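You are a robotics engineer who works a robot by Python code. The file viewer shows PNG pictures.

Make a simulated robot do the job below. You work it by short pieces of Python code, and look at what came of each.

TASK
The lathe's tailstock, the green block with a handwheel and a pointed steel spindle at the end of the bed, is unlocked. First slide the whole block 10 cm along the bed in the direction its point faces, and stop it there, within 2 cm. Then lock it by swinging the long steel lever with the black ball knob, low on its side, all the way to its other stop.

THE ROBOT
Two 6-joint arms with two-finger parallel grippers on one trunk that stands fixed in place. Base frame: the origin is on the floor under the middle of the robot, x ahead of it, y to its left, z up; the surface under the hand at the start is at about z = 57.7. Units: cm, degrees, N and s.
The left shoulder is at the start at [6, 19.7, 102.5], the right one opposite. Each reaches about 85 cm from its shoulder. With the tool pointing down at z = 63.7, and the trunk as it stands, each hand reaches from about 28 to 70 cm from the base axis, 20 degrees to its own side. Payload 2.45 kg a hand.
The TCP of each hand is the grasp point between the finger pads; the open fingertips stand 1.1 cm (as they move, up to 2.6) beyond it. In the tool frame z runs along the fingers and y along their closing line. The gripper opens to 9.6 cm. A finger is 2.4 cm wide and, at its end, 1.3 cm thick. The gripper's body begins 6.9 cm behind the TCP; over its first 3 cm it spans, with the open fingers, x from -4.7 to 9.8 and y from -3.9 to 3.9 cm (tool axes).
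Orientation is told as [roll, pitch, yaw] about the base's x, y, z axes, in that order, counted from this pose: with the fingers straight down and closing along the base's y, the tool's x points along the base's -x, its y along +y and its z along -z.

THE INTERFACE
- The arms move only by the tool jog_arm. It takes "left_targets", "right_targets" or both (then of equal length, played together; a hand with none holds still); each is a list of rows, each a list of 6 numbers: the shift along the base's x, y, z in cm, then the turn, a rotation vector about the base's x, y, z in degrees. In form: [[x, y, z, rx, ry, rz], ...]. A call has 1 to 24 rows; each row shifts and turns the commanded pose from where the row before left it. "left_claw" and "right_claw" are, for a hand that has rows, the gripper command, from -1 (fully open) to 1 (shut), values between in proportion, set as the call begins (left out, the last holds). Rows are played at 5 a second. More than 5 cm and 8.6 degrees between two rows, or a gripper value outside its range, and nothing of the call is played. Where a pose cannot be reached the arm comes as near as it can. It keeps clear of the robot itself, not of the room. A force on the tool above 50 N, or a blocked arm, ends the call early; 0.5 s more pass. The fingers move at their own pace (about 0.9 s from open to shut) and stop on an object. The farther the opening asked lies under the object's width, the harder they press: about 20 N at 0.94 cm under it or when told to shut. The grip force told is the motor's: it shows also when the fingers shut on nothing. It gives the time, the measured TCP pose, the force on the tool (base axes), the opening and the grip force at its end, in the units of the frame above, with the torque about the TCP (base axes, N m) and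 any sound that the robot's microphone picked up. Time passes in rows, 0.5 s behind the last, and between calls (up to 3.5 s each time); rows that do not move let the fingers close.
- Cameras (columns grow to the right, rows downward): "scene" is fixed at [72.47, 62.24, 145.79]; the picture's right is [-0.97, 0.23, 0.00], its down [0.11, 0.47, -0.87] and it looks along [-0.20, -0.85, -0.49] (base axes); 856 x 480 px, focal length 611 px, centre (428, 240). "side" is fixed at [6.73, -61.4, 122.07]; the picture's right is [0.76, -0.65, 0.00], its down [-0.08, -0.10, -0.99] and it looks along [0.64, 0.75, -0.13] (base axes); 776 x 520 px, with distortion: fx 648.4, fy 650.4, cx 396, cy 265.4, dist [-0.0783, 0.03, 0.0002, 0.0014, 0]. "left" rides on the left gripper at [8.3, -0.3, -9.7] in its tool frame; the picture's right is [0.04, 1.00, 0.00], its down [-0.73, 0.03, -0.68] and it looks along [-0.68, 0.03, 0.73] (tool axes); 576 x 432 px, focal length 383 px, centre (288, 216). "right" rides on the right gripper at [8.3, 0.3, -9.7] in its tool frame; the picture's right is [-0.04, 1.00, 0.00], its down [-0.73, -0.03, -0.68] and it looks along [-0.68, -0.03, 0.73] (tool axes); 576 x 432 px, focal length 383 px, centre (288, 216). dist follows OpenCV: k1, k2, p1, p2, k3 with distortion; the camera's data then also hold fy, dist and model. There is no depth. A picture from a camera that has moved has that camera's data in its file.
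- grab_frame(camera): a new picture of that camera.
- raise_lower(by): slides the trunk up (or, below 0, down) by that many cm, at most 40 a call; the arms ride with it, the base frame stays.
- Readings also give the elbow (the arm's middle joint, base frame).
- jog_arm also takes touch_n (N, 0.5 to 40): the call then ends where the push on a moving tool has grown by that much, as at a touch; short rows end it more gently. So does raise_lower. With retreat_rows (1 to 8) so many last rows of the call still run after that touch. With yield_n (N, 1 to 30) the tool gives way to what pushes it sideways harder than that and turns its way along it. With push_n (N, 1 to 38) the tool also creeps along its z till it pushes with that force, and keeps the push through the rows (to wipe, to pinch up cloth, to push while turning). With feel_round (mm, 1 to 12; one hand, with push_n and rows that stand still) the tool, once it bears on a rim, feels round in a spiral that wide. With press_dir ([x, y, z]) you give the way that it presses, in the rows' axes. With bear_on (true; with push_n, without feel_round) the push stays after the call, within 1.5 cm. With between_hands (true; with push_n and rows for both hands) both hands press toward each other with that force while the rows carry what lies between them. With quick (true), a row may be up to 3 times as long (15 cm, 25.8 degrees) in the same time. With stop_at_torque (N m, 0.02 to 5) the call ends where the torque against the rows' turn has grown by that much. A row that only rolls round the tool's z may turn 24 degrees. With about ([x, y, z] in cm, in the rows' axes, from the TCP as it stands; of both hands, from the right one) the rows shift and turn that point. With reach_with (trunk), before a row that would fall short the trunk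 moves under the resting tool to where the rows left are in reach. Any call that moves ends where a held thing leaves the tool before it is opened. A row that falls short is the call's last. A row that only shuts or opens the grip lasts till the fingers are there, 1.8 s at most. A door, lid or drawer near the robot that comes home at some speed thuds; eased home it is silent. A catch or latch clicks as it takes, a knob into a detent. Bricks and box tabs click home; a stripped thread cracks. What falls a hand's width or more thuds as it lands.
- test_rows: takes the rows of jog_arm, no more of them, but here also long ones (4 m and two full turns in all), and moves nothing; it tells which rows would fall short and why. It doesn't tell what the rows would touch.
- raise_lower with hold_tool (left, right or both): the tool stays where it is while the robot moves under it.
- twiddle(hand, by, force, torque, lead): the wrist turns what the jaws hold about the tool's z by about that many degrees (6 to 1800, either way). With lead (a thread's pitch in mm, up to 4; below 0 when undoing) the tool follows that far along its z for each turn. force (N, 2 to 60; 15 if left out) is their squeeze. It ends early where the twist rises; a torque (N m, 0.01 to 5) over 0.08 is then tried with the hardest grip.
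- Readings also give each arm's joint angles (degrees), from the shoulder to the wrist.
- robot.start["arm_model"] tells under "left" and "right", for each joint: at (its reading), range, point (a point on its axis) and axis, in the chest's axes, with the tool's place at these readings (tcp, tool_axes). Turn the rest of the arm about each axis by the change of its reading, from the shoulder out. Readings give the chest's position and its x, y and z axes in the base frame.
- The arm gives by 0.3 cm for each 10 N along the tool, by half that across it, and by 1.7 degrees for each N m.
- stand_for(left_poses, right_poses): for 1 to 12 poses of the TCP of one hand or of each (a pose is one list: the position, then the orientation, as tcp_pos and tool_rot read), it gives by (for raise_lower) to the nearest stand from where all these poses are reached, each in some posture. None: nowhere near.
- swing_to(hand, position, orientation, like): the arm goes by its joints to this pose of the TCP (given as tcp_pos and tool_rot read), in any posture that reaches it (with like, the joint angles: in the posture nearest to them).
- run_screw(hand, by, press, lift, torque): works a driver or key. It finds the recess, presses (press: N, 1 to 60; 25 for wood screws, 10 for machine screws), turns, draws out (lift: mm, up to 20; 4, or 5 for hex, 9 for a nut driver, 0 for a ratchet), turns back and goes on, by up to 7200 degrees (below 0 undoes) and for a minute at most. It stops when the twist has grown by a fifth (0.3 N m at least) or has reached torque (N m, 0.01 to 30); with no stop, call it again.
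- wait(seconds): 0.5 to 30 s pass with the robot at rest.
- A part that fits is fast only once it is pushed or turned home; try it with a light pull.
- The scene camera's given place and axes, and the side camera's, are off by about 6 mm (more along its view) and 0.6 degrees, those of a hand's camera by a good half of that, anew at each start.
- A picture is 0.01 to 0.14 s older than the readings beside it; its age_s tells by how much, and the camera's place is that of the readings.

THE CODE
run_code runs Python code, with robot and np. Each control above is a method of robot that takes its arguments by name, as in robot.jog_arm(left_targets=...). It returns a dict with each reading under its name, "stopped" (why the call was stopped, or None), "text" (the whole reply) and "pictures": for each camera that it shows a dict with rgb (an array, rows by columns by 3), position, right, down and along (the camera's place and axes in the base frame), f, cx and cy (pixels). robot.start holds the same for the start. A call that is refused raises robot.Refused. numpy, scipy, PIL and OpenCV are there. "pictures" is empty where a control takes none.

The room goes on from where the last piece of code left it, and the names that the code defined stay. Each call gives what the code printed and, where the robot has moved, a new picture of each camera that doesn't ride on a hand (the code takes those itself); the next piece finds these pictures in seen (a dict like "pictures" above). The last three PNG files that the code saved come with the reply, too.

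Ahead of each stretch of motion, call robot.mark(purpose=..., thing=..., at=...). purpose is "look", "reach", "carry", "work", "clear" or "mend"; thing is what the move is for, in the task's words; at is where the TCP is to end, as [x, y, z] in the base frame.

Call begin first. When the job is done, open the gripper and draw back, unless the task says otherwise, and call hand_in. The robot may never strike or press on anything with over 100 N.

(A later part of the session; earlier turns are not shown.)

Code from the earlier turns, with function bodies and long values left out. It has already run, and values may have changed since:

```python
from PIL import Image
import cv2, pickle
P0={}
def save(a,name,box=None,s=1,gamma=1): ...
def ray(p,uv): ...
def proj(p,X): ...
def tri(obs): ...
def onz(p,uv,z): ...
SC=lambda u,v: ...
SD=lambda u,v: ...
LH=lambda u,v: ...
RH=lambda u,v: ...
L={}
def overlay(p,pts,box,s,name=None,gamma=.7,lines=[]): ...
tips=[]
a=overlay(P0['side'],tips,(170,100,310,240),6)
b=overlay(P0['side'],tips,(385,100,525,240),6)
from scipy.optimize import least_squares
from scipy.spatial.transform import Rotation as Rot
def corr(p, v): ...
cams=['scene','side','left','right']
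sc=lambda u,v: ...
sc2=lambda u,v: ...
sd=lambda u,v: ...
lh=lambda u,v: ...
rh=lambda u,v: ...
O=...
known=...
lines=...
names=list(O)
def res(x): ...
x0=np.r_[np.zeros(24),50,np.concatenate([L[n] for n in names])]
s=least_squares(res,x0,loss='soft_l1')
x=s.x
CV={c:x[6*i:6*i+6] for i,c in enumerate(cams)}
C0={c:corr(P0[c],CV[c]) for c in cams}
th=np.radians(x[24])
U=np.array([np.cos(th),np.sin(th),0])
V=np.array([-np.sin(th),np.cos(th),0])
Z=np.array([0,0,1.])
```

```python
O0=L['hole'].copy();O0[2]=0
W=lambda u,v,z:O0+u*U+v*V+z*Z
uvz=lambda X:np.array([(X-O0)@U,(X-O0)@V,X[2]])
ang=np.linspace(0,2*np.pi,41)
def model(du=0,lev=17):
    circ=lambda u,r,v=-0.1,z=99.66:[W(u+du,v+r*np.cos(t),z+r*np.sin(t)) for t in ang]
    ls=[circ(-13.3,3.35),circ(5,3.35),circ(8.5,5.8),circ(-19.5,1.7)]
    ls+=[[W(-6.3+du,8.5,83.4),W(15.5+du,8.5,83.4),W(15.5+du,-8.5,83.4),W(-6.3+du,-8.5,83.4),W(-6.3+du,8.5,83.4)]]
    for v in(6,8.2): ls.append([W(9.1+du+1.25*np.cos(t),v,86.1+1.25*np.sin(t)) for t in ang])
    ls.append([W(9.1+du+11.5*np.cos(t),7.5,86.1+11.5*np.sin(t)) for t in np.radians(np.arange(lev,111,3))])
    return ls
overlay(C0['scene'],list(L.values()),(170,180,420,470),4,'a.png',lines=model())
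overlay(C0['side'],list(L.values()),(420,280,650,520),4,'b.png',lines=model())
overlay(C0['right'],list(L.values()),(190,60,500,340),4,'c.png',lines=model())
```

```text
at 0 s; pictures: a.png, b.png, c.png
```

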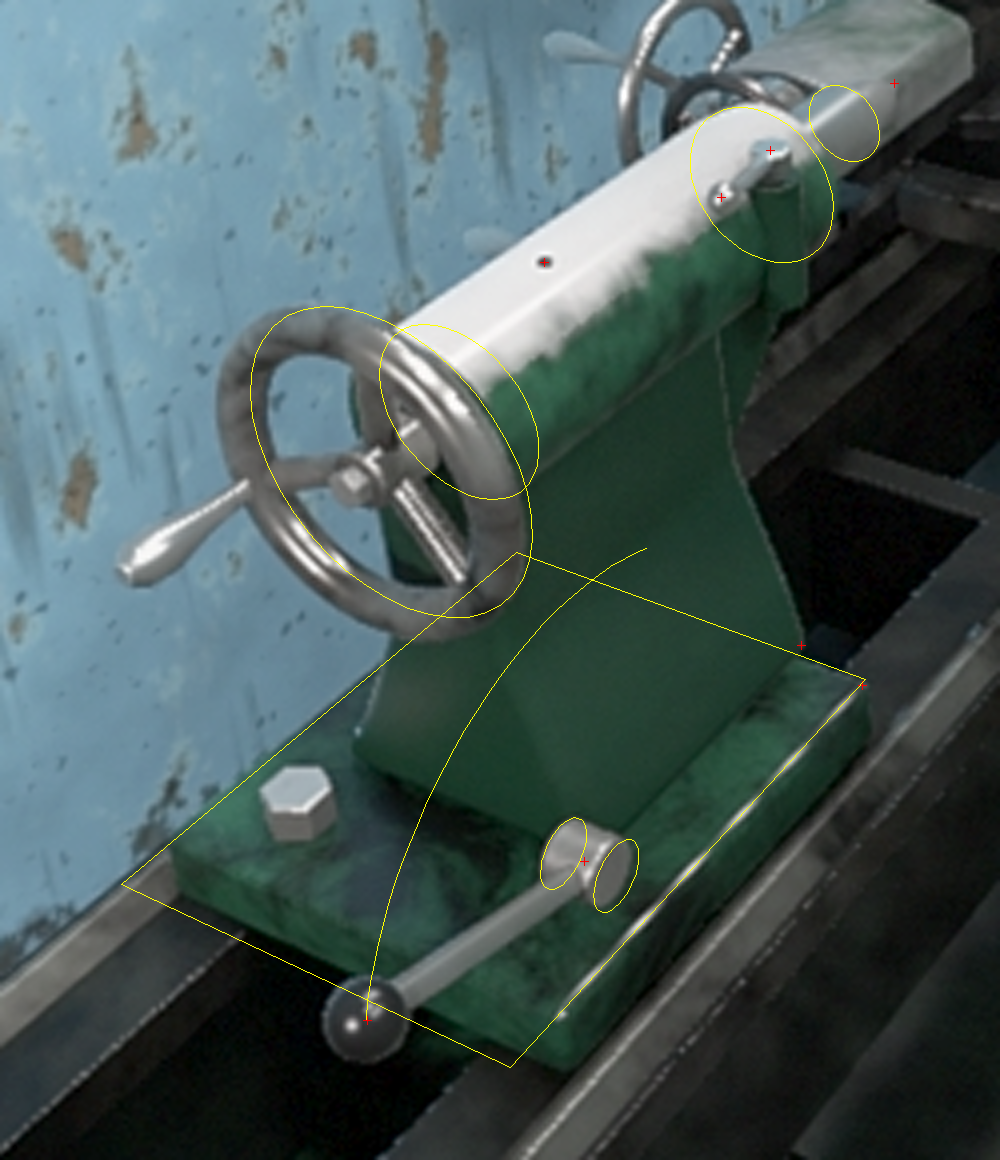

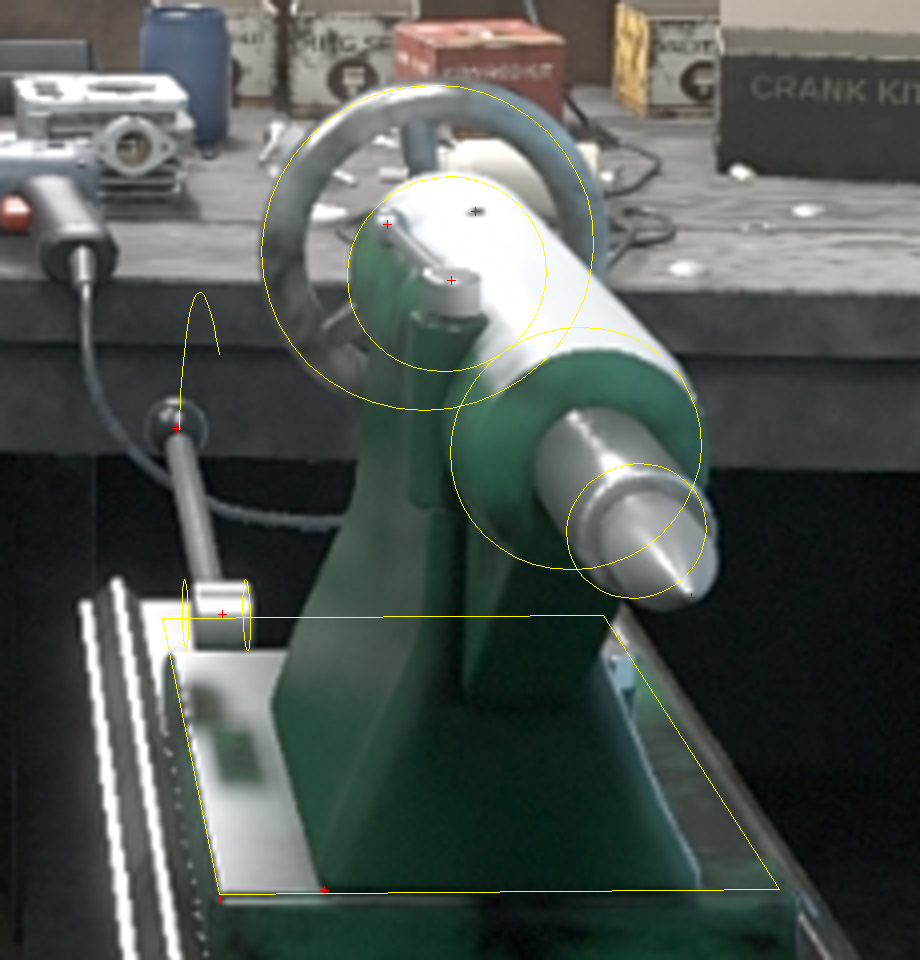

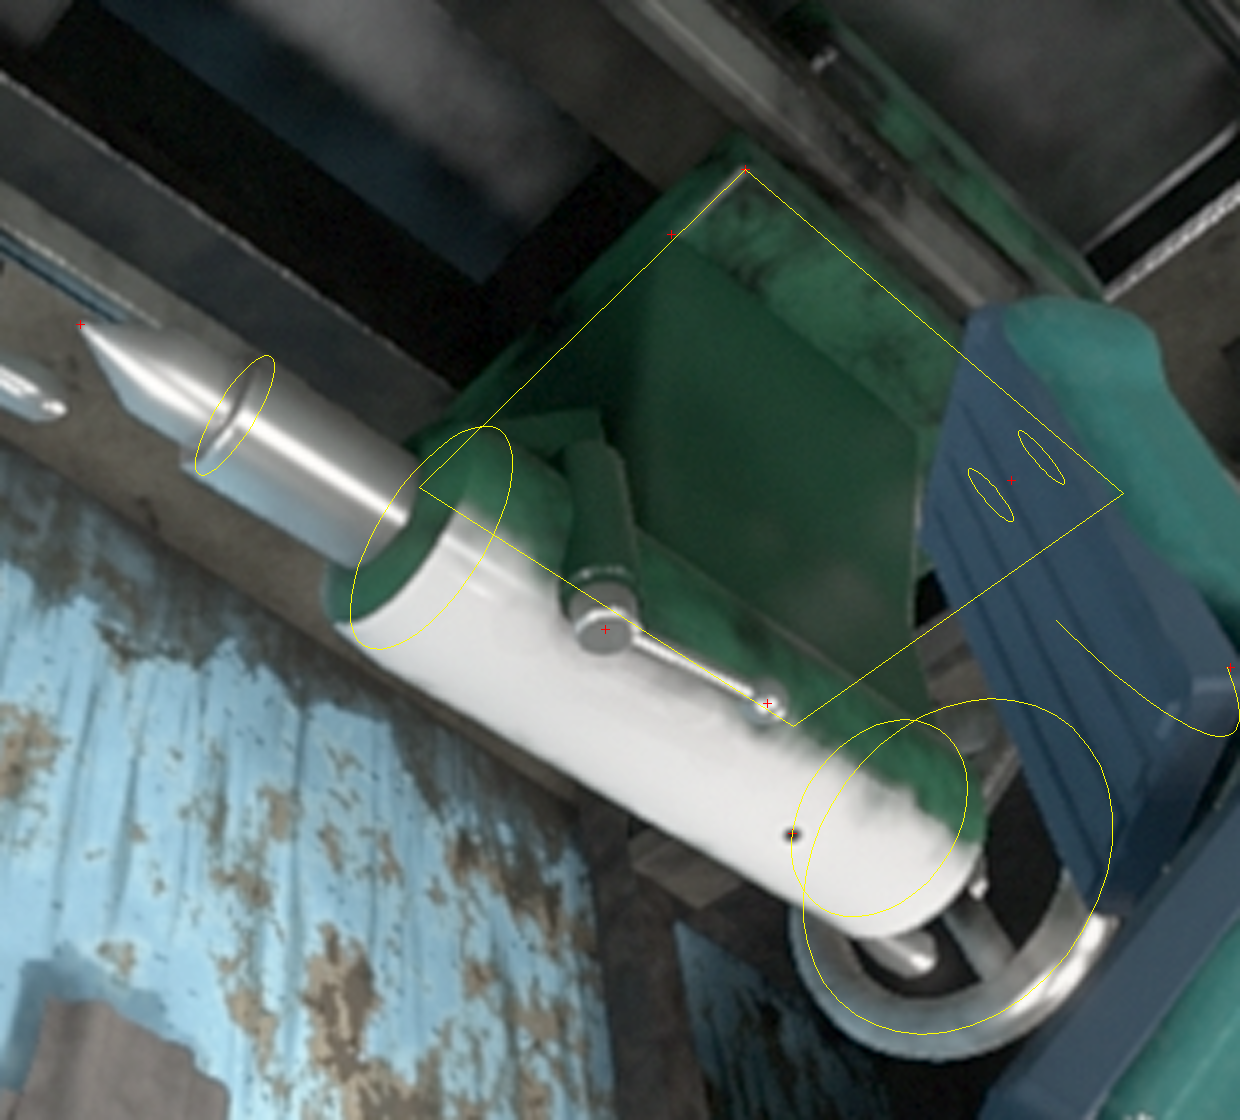

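```python
t=np.array(robot.start['right_tcp_pos'])
T=lambda x,y,z:t+np.array([-x,y,-z])
def boxl(x0,x1,y0,y1,z0,z1,f):
    c=[[f(x,y,z) for x,y in[(x0,y0),(x1,y0),(x1,y1),(x0,y1),(x0,y0)]] for z in(z0,z1)]
    return c+[[c[0][i],c[1][i]] for i in range(4)]
dn=np.array([-.73,0,-.68]);al=np.array([-.68,0,.73])
cf=lambda a,y,b:T(*(np.array([8.3,y+.3,-9.7])+a*dn+b*al))
ls=boxl(-3.2,3.2,-3.9,3.9,-7.8,-14,T)+boxl(-1.7,1.7,-1.9,1.9,0,-3,cf)
overlay(C0['side'],[],(320,0,540,220),5,'a.png',lines=ls)
# junction of barrel and neck
def hitcyl(p,uv,r=3.37):
    o,d=ray(p,uv);ts=np.arange(10,120,.01);Q=o+ts[:,None]*d-O0
    rr=np.hypot(Q@V+.2,Q[:,2]-99.66);i=np.argmax(rr<r);return uvz(Q[i]+O0),rr.min()
print(hitcyl(C0['scene'],sc(780,490)[1]),hitcyl(C0['right'],rh(1030,712)[1]))
print('carriage wing',uvz(onz(C0['scene'],sc2(655,875)[1],84)),uvz(onz(C0['scene'],sc2(385,665)[1],86)))
R0=np.diag([-1.,1,-1])
rv=lambda ax,a:Rot.from_rotvec(np.array(ax)*np.radians(a))
def rpy(R): return R.as_euler('xyz',degrees=True)
def gpose(a,b,u,back=1.0):
    R=rv(U,-b)*rv(V,-a)*rv(Z,np.degrees(th));z=R.apply([0,0,-1])
    return W(u,-.2,99.66)-back*z,R,z
for a,b in[(15,10),(18,12),(20,12),(20,15),(22,15)]:
    p,R,z=gpose(a,b,2.2)
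    print(a,b,p,rpy(R),robot.stand_for(right_poses=[list(p)+list(rpy(R)),list(p-7*z)+list(rpy(R))])['text'])
```

```text
(array([ 50.06,  43.18, 139.93]), np.float64(3.4231380167302374)) (array([-2.18,  2.98, 98.55]), np.float64(3.339997522489641))
carriage wing [-29.55  10.95  84.  ] [-37.8   -8.18  86.  ]
15 10 [ 72.79 -10.67 100.61] [-10.35 -14.77  51.55] by: None
18 12 [ 72.74 -10.69 100.59] [-12.6  -17.59  52.75] by: None
20 12 [ 72.72 -10.72 100.58] [-12.75 -19.54  53.21] by: None
20 15 [ 72.68 -10.69 100.57] [-15.92 -19.29  54.27] by: None
22 15 [ 72.66 -10.71 100.56] [-16.12 -21.21  54.85] by: None
at 0 s; pictures: scene, side, a.png
```

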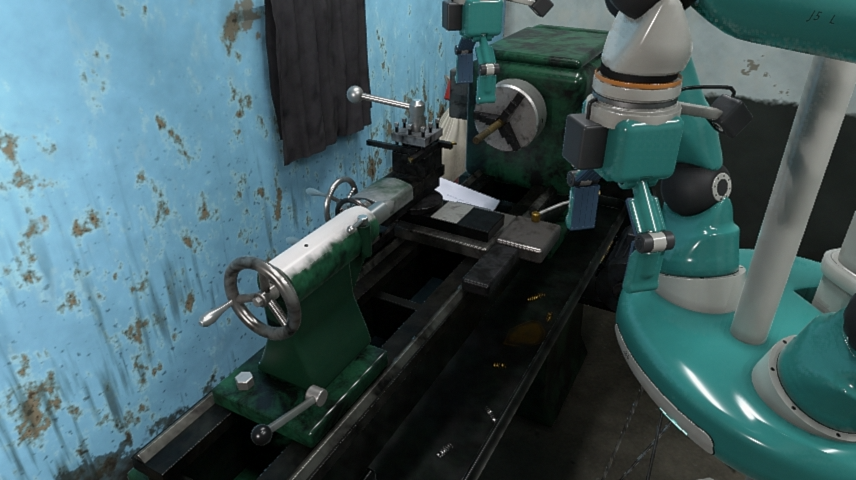

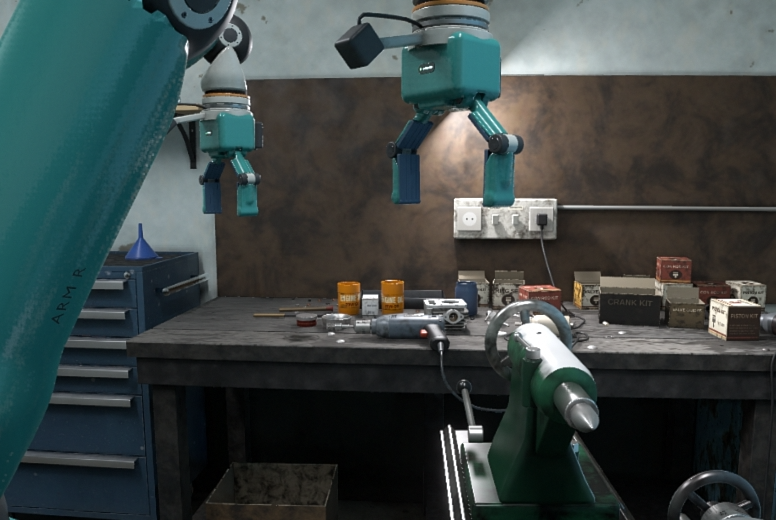

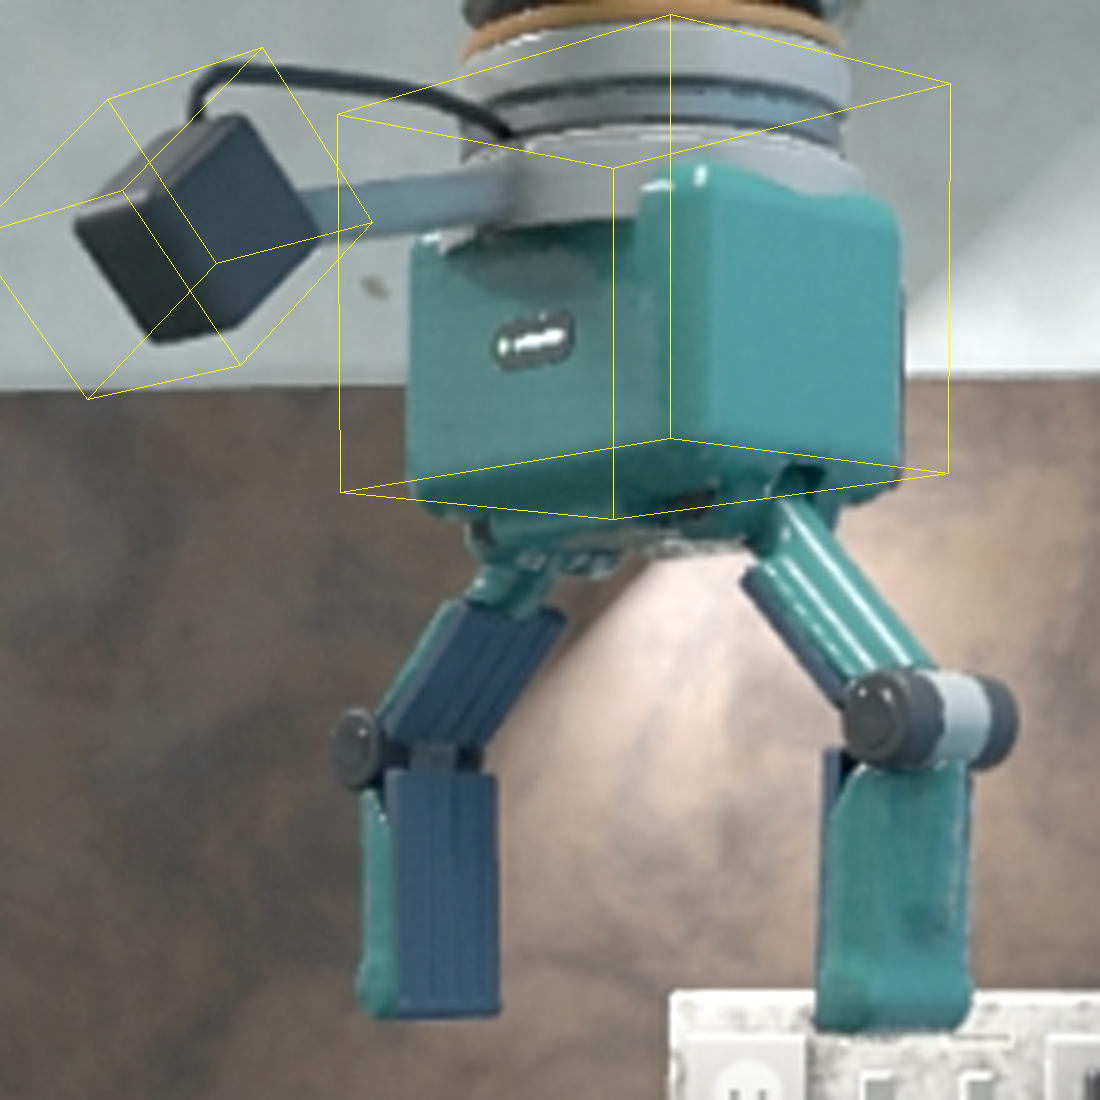

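```python
AM=robot.start['arm_model']
CH=np.array(robot.start['chest position'],float)
def fk(h,q,ch=CH):
    m=AM[h];R=np.eye(3);t=np.zeros(3);pts=[]
    for i in range(7):
        p=np.array(m['point'][i]);ax=np.array(m['axis'][i]);pts.append(R@p+t+ch)
        if np.linalg.norm(ax)<.5: continue
        Ri=rv(ax/np.linalg.norm(ax),q[i]-m['at'][i]).as_matrix()
        t=t+R@(p-Ri@p);R=R@Ri
    return R@np.array(m['tcp'])+t+ch,R@np.array(m['tool_axes']).T,pts
def ik(h,p,R,q0=None,ch=CH):
    m=AM[h];q0=np.array(m['at'] if q0 is None else q0,float);idx=[0,1,3,4,5,6];rg=np.array(m['range'])[idx]
    def f(x):
        q=q0.copy();q[idx]=x;P,M,_=fk(h,q,ch)
        return np.r_[P-p,20*Rot.from_matrix(M@(R.as_matrix()@R0).T).as_rotvec()]
    s=least_squares(f,np.clip(q0[idx],rg[:,0]+.1,rg[:,1]-.1),bounds=(rg[:,0],rg[:,1]));q=q0.copy();q[idx]=s.x
    return q,np.linalg.norm(s.fun)
def row(p0,Ra,p1,Rb): return list(np.array(p1)-p0)+list(np.degrees((Rb*Ra.inv()).as_rotvec()))
pr=np.array(robot.start['right_tcp_pos']);Rr=Rot.from_euler('xyz',robot.start['right_tool_rot'],degrees=True)
for a,b,u in[(20,12,1),(20,15,2.2),(25,12,2),(25,15,2),(30,12,3),(30,15,3),(35,10,4)]:
    p,R,z=gpose(a,b,u)
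    print(a,b,u,ik('right',p,R),ik('right',p,R,ch=CH+[0,0,9]))
    print(robot.test_rows(right_targets=[row(pr,Rr,p,R)])['text'], robot.stand_for(right_poses=[list(p)+list(rpy(R))])['text'])
```

```text
20 12 1 (array([-10.91,  57.28,   0.  ,  39.08, -16.75,  64.75, -39.31]), np.float64(3.033919481620224e-15)) (array([ -7.93,  58.88,   0.  ,  52.79, -18.72,  49.28, -37.05]), np.float64(2.59138923155736e-14))
every row is in reach by: None
20 15 2.2 (array([-12.29,  58.21,   0.  ,  38.77, -19.79,  62.83, -37.58]), np.float64(4.659773151992989e-14)) (array([ -9.34,  59.88,   0.  ,  52.36, -22.52,  47.57, -34.14]), np.float64(2.2949313731386e-14))
every row is in reach by: None
25 12 2 (array([-10.05,  55.1 ,   0.  ,  44.41, -13.18,  57.66, -41.09]), np.float64(8.475473371783546e-14)) (array([ -7.04,  57.77,   0.  ,  56.05, -14.56,  43.08, -40.29]), np.float64(3.2015830875576813e-10))
every row is in reach by: None
25 15 2 (array([-10.75,  53.1 ,   0.  ,  49.41, -16.56,  53.19, -39.18]), np.float64(1.0323266353052934e-14)) (array([ -7.71,  56.46,   0.  ,  59.8 , -18.98,  39.21, -37.17]), np.float64(3.5609110510709257e-12))
every row is in reach by: 0.0
30 12 3 (array([ -9.14,  53.57,   0.  ,  48.71,  -8.95,  51.08, -43.94]), np.float64(1.6301544853133534e-10)) (array([ -6.09,  57.09,   0.  ,  58.75,  -9.21,  37.24, -44.96]), np.float64(1.2342407389469782e-12))
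every row is in reach by: None
30 15 3 (array([ -9.81,  51.87,   0.  ,  53.06, -12.28,  46.83, -42.3 ]), np.float64(1.899328274449431e-12)) (array([ -6.73,  55.92,   0.  ,  62.18, -13.6 ,  33.34, -42.06]), np.float64(5.422620226837902e-14))
every row is in reach by: 0.0
35 10 4 (array([ -7.78,  53.69,   0.  ,  49.47,  -1.89,  47.84, -48.59]), np.float64(2.2086392842126685e-10)) (array([ -4.72,  57.63,   0.  ,  58.67,   0.15,  34.66, -52.65]), np.float64(7.10886107018663e-11))
every row is in reach by: 0.0
at 0 s; pictures: scene, side
```

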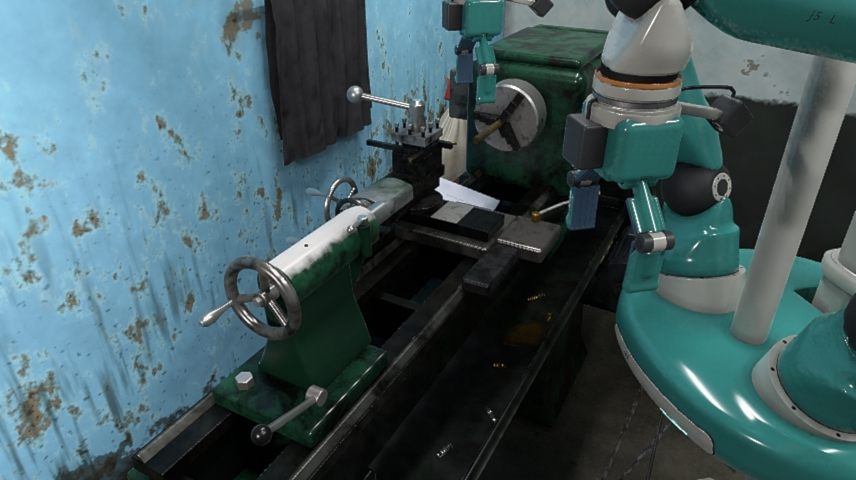

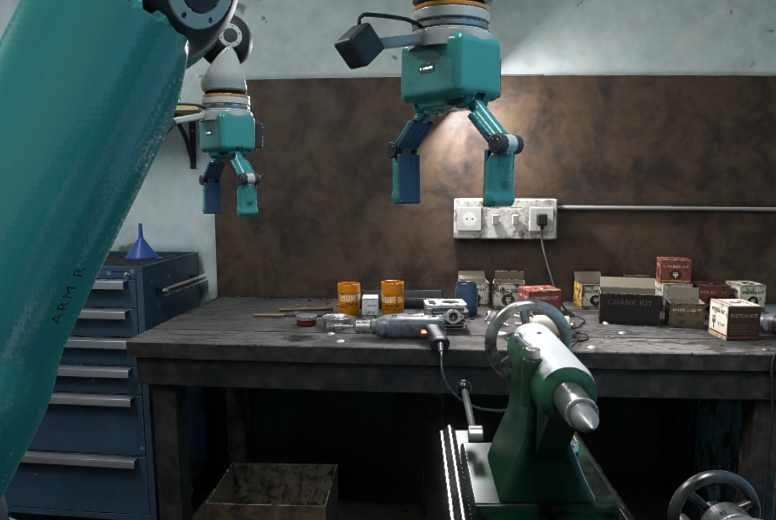

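```python
from scipy.spatial.transform import Slerp
def pose(r,h): return np.array(r[h+'_tcp_pos'],float),Rot.from_euler('xyz',r[h+'_tool_rot'],degrees=True)
def ease(n,k=.6):
    s=np.linspace(0,1,n+1);return (1-k)*s+k*(3*s**2-2*s**3)
def bez(pts,s):
    pts=[np.array(p,float) for p in pts]
    while len(pts)>1: pts=[(1-s)*a+s*b for a,b in zip(pts[:-1],pts[1:])]
    return pts[0]
def path(pts,Ra,Rb,n,rot_end=1.,k=.6):
    sl=Slerp([0,1],Rot.concatenate([Ra,Rb]))
    return [(bez(pts,s),sl(min(1,s/rot_end))) for s in ease(n,k)]
def rows(ps): return [[float(v) for v in row(a[0],a[1],b[0],b[1])] for a,b in zip(ps[:-1],ps[1:])]
def chk(rs): 
    a=np.array(rs);print('max step',np.linalg.norm(a[:,:3],axis=1).max(),np.linalg.norm(a[:,3:],axis=1).max())
def show(r,h):
    print(r['stopped'],{k:r[k] for k in r if k.startswith(h) or k=='clock' or k=='chest position'});print('uvz',uvz(np.array(r[h+'_tcp_pos'])),'F uvz',np.array([U,V,Z])@np.array(r[h+'_wrist_force']))
pg,Rg,zg=gpose(21,11,2.2)
pre=pg-6.0*zg
ps=path([pr,pr+.55*(pre-pr)+[0,0,3],pre-4*zg,pre],Rr,Rg,14)
rs=rows(ps);chk(rs)
for p,R in ps[::2]: print(uvz(p),ik('right',p,R))
tr=robot.test_rows(right_targets=rs+[row(pre,Rg,pg,Rg)]);print(tr['text'])
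if tr['text'].startswith('every row'):
    robot.mark(purpose='reach',thing='tailstock',at=[float(v) for v in pre])
    r=robot.jog_arm(right_targets=rs,right_claw=-1);show(r,'right');print(pre,rpy(Rg))
    P1={c:robot.grab_frame(camera=c)['pictures'][c] for c in cams}
    C1={c:corr(P1[c],CV[c]) for c in cams}
    def model(du=0,lev=17):
        circ=lambda u,r,v=-0.2,z=99.66:[W(u+du,v+r*np.cos(t),z+r*np.sin(t)) for t in ang]
        return [circ(-14,3.37),circ(6.3,3.37),circ(9.8,6.),circ(2.2,3.37)]
    overlay(C1['right'],list(L.values()),(0,0,576,432),2.5,'a.png',lines=model())
```

```text
max step 3.432189612634678 5.152763538371554
[-25.12  13.03 121.07] (array([-16.  ,  17.13,   0.  ,  63.33, -19.81, 104.33,  11.85]), np.float64(3.8581650600583155e-14))
[-21.52  11.29 119.63] (array([-16.22,  22.5 ,   0.  ,  59.08, -20.21, 101.22,   7.8 ]), np.float64(1.4818127077270238e-14))
[-16.26   8.75 117.3 ] (array([-16.26,  30.81,   0.  ,  51.56, -20.62,  97.06,   0.88]), np.float64(1.3164182558235015e-13))
[-10.68   6.06 114.46] (array([-15.93,  40.55,   0.  ,  41.38, -20.58,  93.13,  -8.34]), np.float64(3.853166196514014e-11))
[ -5.9    3.76 111.54] (array([-15.22,  50.03,   0.  ,  30.3 , -19.69,  90.  , -18.81]), np.float64(1.695418080808727e-11))
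[ -2.61   2.17 108.99] (array([-14.25,  56.3 ,   0.  ,  23.71, -18.  ,  86.03, -28.63]), np.float64(7.608250954905854e-13))
[ -0.9    1.34 107.13] (array([-13.23,  56.27,   0.  ,  28.18, -16.21,  78.47, -35.7 ]), np.float64(7.396529207435694e-13))
[ -0.31   1.05 106.07] (array([-12.47,  54.51,   0.  ,  34.11, -14.98,  72.45, -40.15]), np.float64(2.1188610225654287e-13))
every row is in reach
None {'clock': 3.3, 'right_tcp_pos': [70.35, -11.71, 106.16], 'right_tool_rot': [-12.0, -20.6, 53.0], 'right_wrist_force': [-0.3, 0.4, 0.2], 'right_ft_torque': [0.02, -0.01, 0.01], 'right_grip_width': 9.61, 'right_finger_force': 0.0, 'right_joint angles': [-12.8, 53.3, 0.0, 35.9, -15.3, 71.6, -39.5], 'right_elbow': [34.35, -19.73, 120.77], "right joints allow a turn about the tool's z of": [210.0, -130.0], 'chest position': [-0.01, 0.08, 102.4]}
uvz [ -0.45   1.13 106.16] F uvz [0.1  0.49 0.2 ]
[ 70.5  -11.66 106.07] [-11.76 -20.6   53.07]
at 3 s; pictures: scene, side, a.png
```

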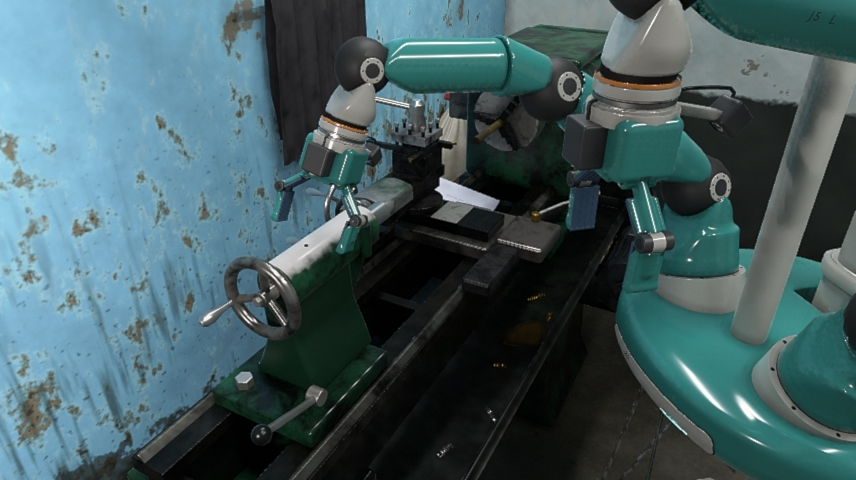

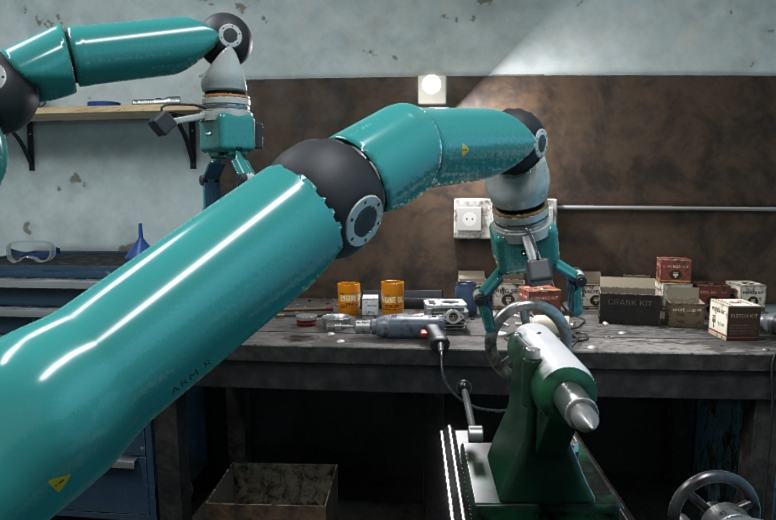

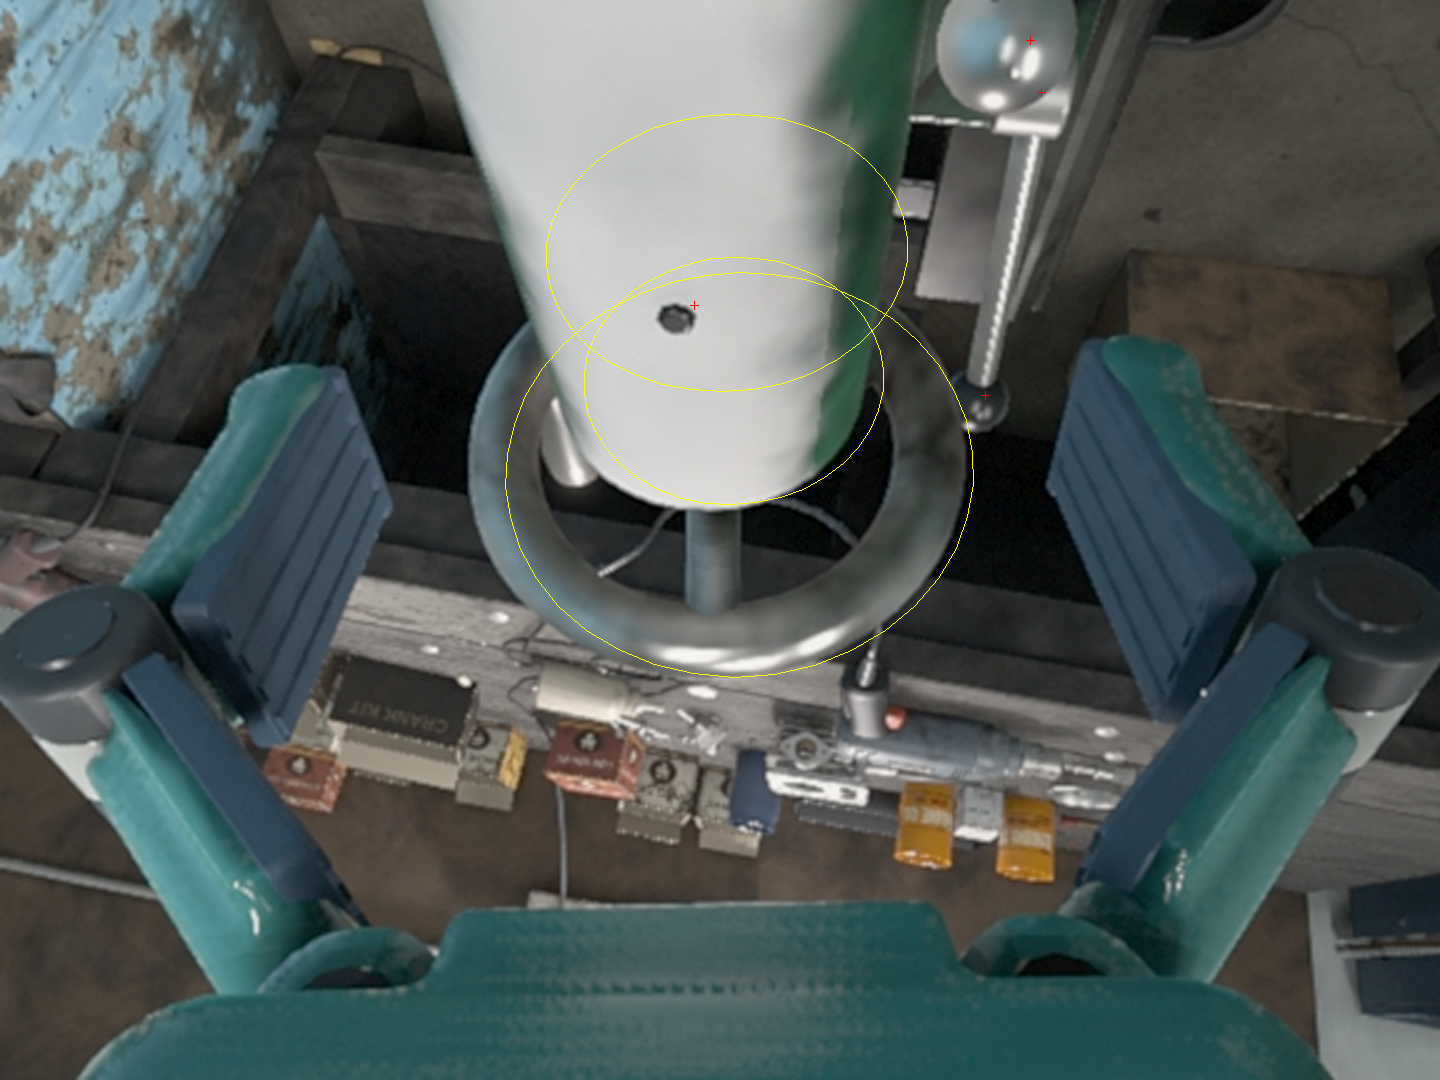

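```python
r1=robot.grab_frame(camera='right')
p1,R1=pose(r,'right')
PICS={c:(P0[c],i) for i,c in enumerate(cams)};PICS['right1']=(P1['right'],3)
rh1=lambda u,v:('right1',(u/2.5,v/2.5))
O['hole'].append(rh1(676,318));O['qball'].append(rh1(1006,46));O['ball'].append(rh1(979,402))
TP=lambda p,R,x,y,z:p+R.apply(R0@np.array([x,y,z]))
pl0,Rl0=pose(robot.start,'left')
known2=[('right1',(340/2.5,366/2.5),TP(p1,R1,1.2,-4.8,1.1)),('right1',(1086/2.5,339/2.5),TP(p1,R1,1.2,4.8,1.1)),
        ('right1',(394/2.5,507/2.5),TP(p1,R1,-1.2,-4.8,1.1)),('right1',(1045/2.5,484/2.5),TP(p1,R1,-1.2,4.8,1.1))]
for c,uv,X in known2: print(proj(C1['right'],X)-uv,proj(P1['right'],X)-uv)
def res(x):
    C={c:corr(p,x[6*i:6*i+6]) for c,(p,i) in PICS.items()}
    r=[]
    for i,c in enumerate(cams):
        s=.4 if i<2 else .22
        r+=list(x[6*i:6*i+6]/np.array([s,s,s*1.5,s,s,s]))
    for j,n in enumerate(names):
        X=x[25+3*j:28+3*j]
        for c,uv in O[n]: r+=list((proj(C[c],X)-uv)/(1.5 if 'corner' in n or n=='hub' or c=='right1' else .6))
    for c,uv,X in known: r+=list((proj(C[c],X)-uv)/.8)
    for c,uv,X in known2: r+=list((proj(C[c],X)-uv)/3)
    d=np.array([np.cos(np.radians(x[24])),np.sin(np.radians(x[24])),0])
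    for (c,a),(c,b) in lines:
        n=np.cross(ray(C[c],a)[1],ray(C[c],b)[1]);n/=np.linalg.norm(n)
        r.append(n@d/.01)
    return np.array(r)
s=least_squares(res,x,loss='soft_l1');x2=s.x
print(s.cost,x2[:24].reshape(4,6),x2[24]);print(res(x2)[24:])
for j,n in enumerate(names): print(n,uvz(x2[25+3*j:28+3*j]))
```

```text
[9.86 2.11] [12.95 10.63]
[4.21 1.  ] [ 2.1  10.99]
[7.37 0.33] [9.61 7.13]
[6.04 0.06] [4.25 8.07]
17.67031005253684 [[ 0.31  0.22 -0.02 -0.65  0.31 -0.32]
 [ 0.01  0.38  0.12  0.09 -0.5   0.29]
 [-0.04  0.29 -0.05 -0.39 -0.03  0.  ]
 [ 0.28  0.21  0.39 -0.35 -0.14  0.21]] 48.82749533622974
[ 0.33  0.47  0.09 -0.4  -0.26  0.66  0.09 -0.97 -0.48 -0.14 -0.14 -0.26
  0.05  0.44  0.39 -0.78  0.03 -0.02  0.02 -0.03 -0.03 -0.76 -0.6   1.77
 -0.02  0.75  0.65  1.01  0.26 -0.33 -0.96 -0.1   0.11  0.36 -0.17 -0.12
 -0.19  0.12 -0.11 -0.01  0.38 -0.18  0.2  -0.04  0.05 -0.42 -0.39 -2.23
 -0.04  0.41  0.31 -0.06  0.35 -0.11 -0.   -0.18 -0.12  0.27  0.02 -0.09
  0.26 -0.01  0.22  0.21 -0.33 -0.25 -0.13 -0.17  0.43 -0.3  -1.09 -0.16
  1.04 -0.17  2.04 -0.82 -0.26 -0.08 -1.02  0.34  0.56]
ball [20.36  7.57 89.69]
hole [  0.18   0.   103.14]
tip [-23.51  -0.25  99.68]
qtop [ -9.85   2.7  103.53]
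qball [ -5.27   3.69 104.  ]
hub [ 9.33  6.84 86.28]
basecorner [-5.93  8.4  83.27]
bodycorner [-6.37  5.31 83.76]
at 3 s; pictures: none, as the robot has not moved
```

```python
x=x2;CV={c:x[6*i:6*i+6] for i,c in enumerate(cams)};C0={c:corr(P0[c],CV[c]) for c in cams}
for j,n in enumerate(names): L[n]=x[25+3*j:28+3*j]
pg=W(2.3,-.42,99.75)-.9*zg
rs=rows(path([p1,pg],R1,Rg,6,k=.8));chk(rs)
robot.mark(purpose='reach',thing='tailstock',at=[float(v) for v in pg])
r=robot.jog_arm(right_targets=rs);show(r,'right')
if r['stopped'] is None and np.linalg.norm(r['right_wrist_force'])<4:
    r=robot.jog_arm(right_targets=[[0]*6],right_claw=1);show(r,'right')
def snap():
    P={c:robot.grab_frame(camera=c)['pictures'][c] for c in cams}
    return {c:corr(P[c],CV[c]) for c in cams}
C2=snap();rg=r
overlay(C2['right'],list(L.values()),(0,0,576,432),2,'a.png')
overlay(C2['scene'],list(L.values()),(170,120,450,470),3,'b.png')
overlay(C2['side'],list(L.values()),(420,220,650,520),3,'c.png')
```

```text
max step 1.4105958802195284 0.06176443863250439
None {'clock': 5.5, 'right_tcp_pos': [73.05, -10.67, 100.61], 'right_tool_rot': [-11.8, -20.4, 53.3], 'right_wrist_force': [0.2, -0.2, -0.2], 'right_ft_torque': [0.0, 0.01, 0.01], 'right_grip_width': 9.61, 'right_finger_force': 0.0, 'right_joint angles': [-11.3, 62.3, 0.0, 28.4, -14.8, 70.2, -41.0], 'right_elbow': [36.44, -18.14, 116.33], "right joints allow a turn about the tool's z of": [210.0, -130.0], 'chest position': [0.0, 0.08, 102.4]}
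uvz [  2.11  -0.22 100.61] F uvz [-0.02 -0.28 -0.2 ]
None {'clock': 7.2, 'right_tcp_pos': [72.95, -10.73, 100.71], 'right_tool_rot': [-12.1, -20.3, 53.2], 'right_wrist_force': [-0.7, -2.1, -0.2], 'right_mean force': [0.13, -0.68, 0.03], 'right_ft_torque': [0.01, 0.05, 0.12], 'right_grip_width': 6.63, 'right_finger_force': 19.9, 'right_joint angles': [-11.4, 62.7, 0.0, 27.5, -15.2, 70.7, -40.9], 'right_elbow': [36.65, -18.24, 116.12], "right joints allow a turn about the tool's z of": [210.0, -130.0], 'chest position': [0.0, 0.07, 102.4]}
uvz [  2.    -0.19 100.71] F uvz [-2.04 -0.85 -0.2 ]
at 7 s; pictures: scene, side, a.png, b.png, c.png
```

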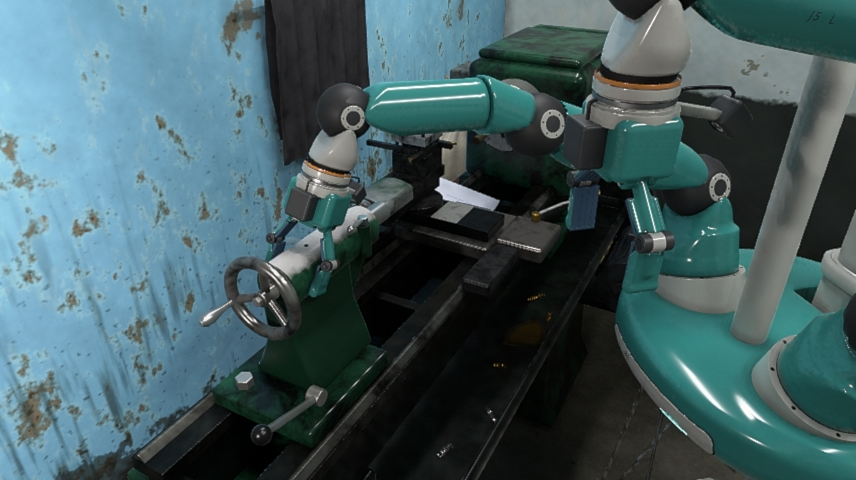

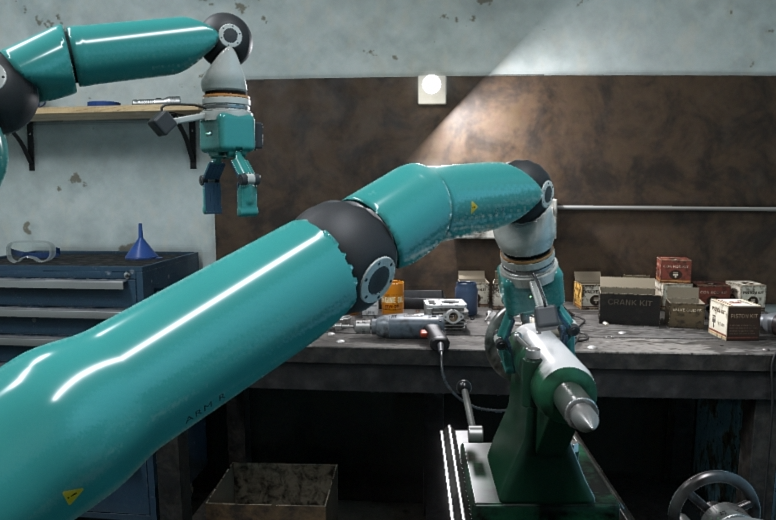

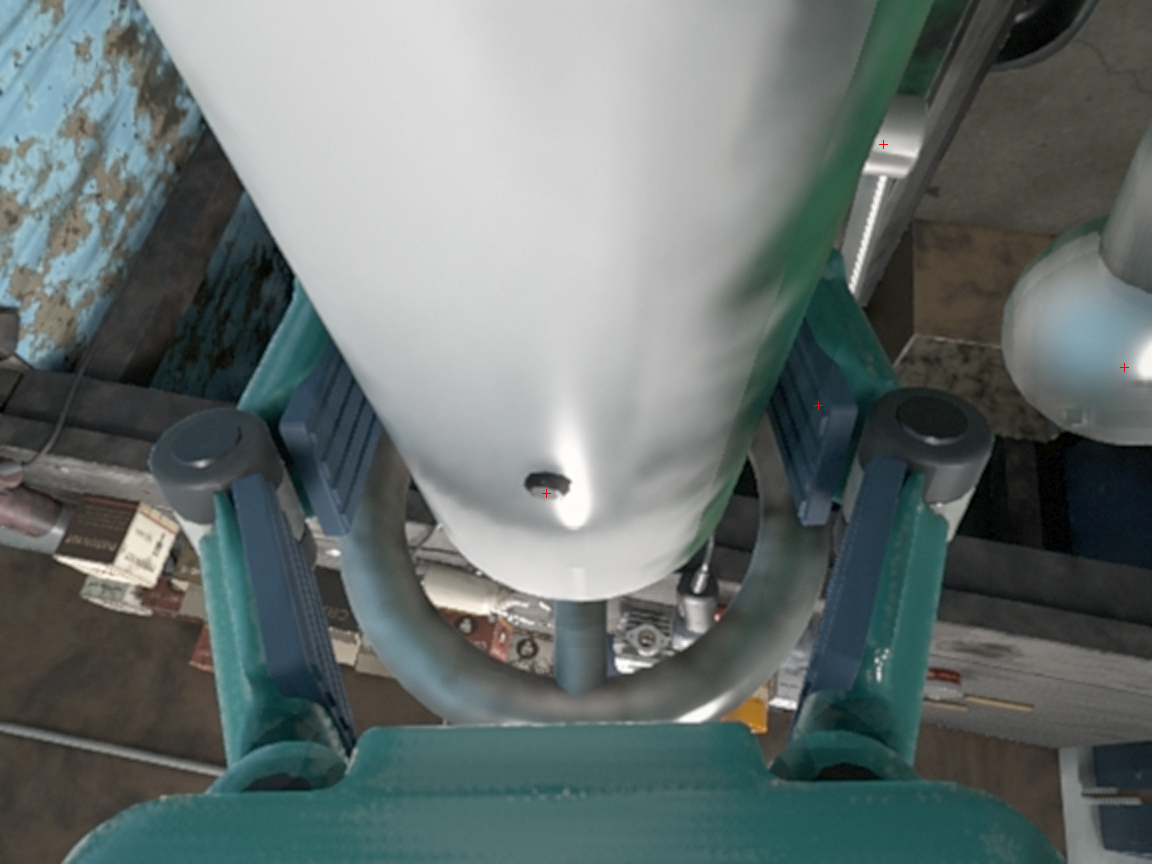

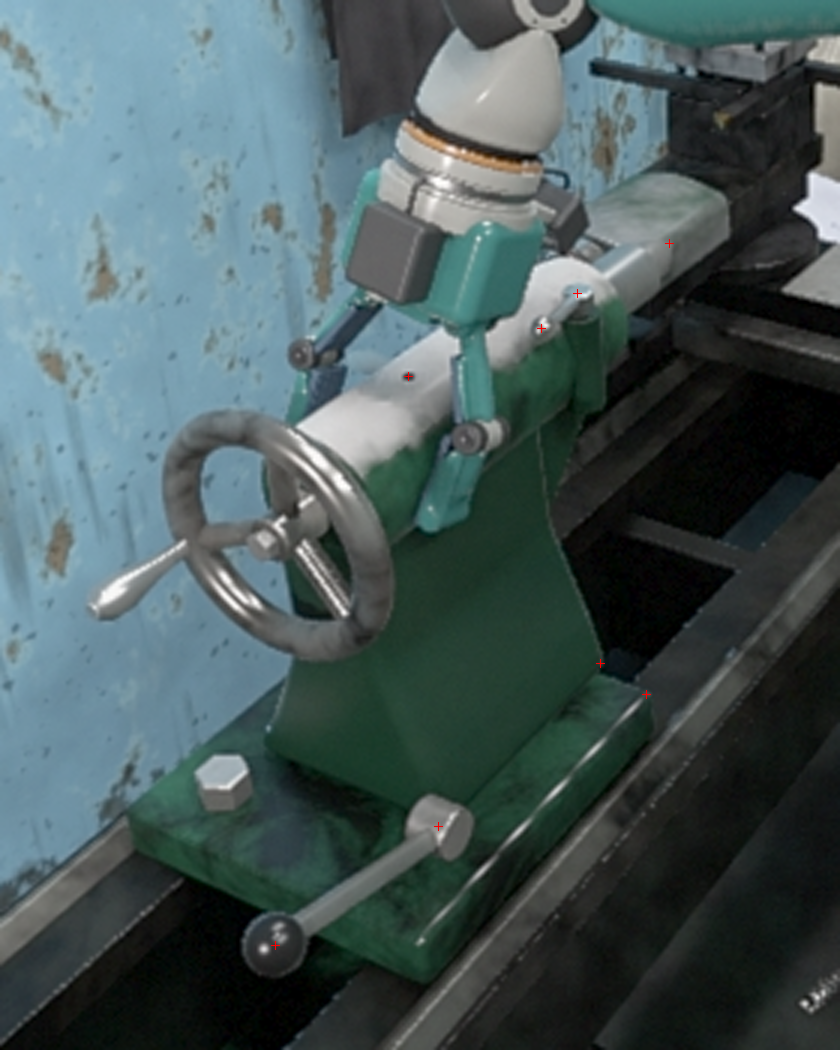

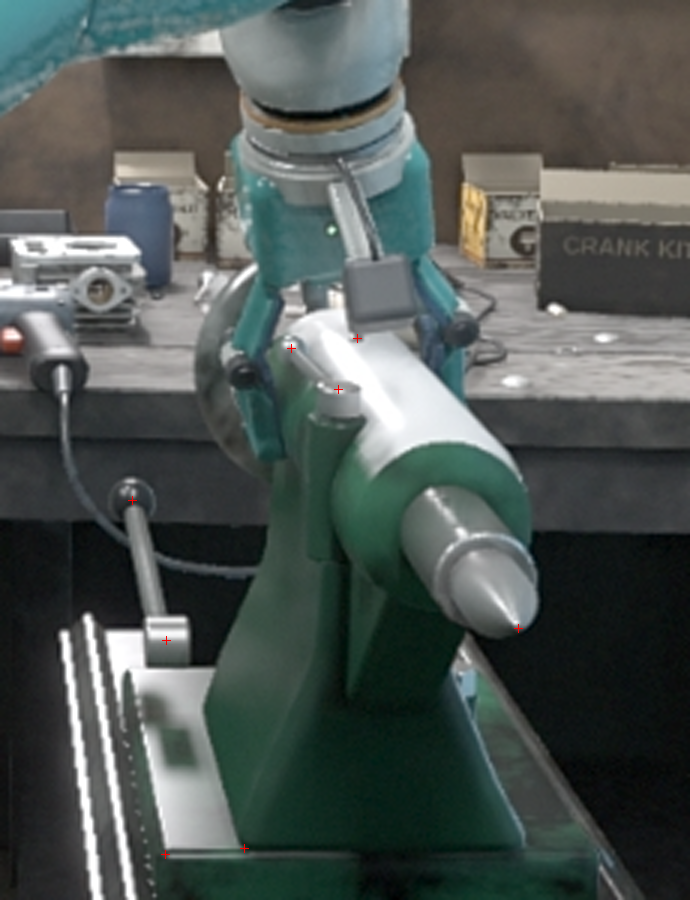

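```python
p2,R2=pose(rg,'right')
robot.mark(purpose='work',thing='tailstock',at=[float(v) for v in p2-10.2*U])
rs=[[float(v) for v in -U*d]+[0,0,0] for d in [.25,.4,.5,.5,.5,.35]]
r=robot.jog_arm(right_targets=rs,touch_n=36);show(r,'right');print(r['text'])
C3=snap()
d=(np.array(r['right_tcp_pos'])-p2)@U;print('hand moved',d)
overlay(C3['right'],[X+d*U for X in L.values()],(0,0,576,432),2,'a.png')
overlay(C3['scene'],[X+d*U for X in L.values()],(170,120,450,470),3,'b.png')
```

```text
None {'clock': 9.0, 'right_tcp_pos': [71.97, -11.98, 100.67], 'right_tool_rot': [-12.4, -20.9, 53.4], 'right_wrist_force': [15.2, 11.9, 0.3], 'right_ft_torque': [-0.18, -0.44, -0.17], 'right_grip_width': 6.59, 'right_finger_force': 20.1, 'right_joint angles': [-10.3, 54.6, 0.0, 43.3, -15.6, 61.9, -39.7], 'right_elbow': [34.97, -20.2, 119.74], "right joints allow a turn about the tool's z of": [210.0, -130.0], 'chest position': [0.24, 0.06, 102.42]}
uvz [  0.42  -0.27 100.67] F uvz [18.96 -3.63  0.3 ]
clock: 9.0
left_tcp_pos: [46.35, 21.21, 118.75]
left_tool_rot: [0.0, 0.1, 0.0]
left_wrist_force: [-0.4, 0.0, 0.2]
left_ft_torque: [0.01, 0.0, 0.0]
left_grip_width: 9.63
left_finger_force: 0.0
left_joint angles: [-16.7, 17.8, 0.0, 67.1, -19.5, 100.4, 14.0]
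left_elbow: [18.97, 26.55, 132.81]
right_tcp_pos: [71.97, -11.98, 100.67]
right_tool_rot: [-12.4, -20.9, 53.4]
right_wrist_force: [15.2, 11.9, 0.3]
right_ft_torque: [-0.18, -0.44, -0.17]
right_grip_width: 6.59
right_finger_force: 20.1
right_joint angles: [-10.3, 54.6, 0.0, 43.3, -15.6, 61.9, -39.7]
right_elbow: [34.97, -20.2, 119.74]
right joints allow a turn about the tool's z of: [210.0, -130.0]
trunk travel left (down, up): [-50.0, 9.0]
chest position: [0.24, 0.06, 102.42]
chest axes: [[1.0, 0.0, -0.003], [0.0, 1.0, -0.0013], [0.003, 0.0013, 1.0]]
hand moved -1.5861596833125462
at 9 s; pictures: scene, side, a.png, b.png
```

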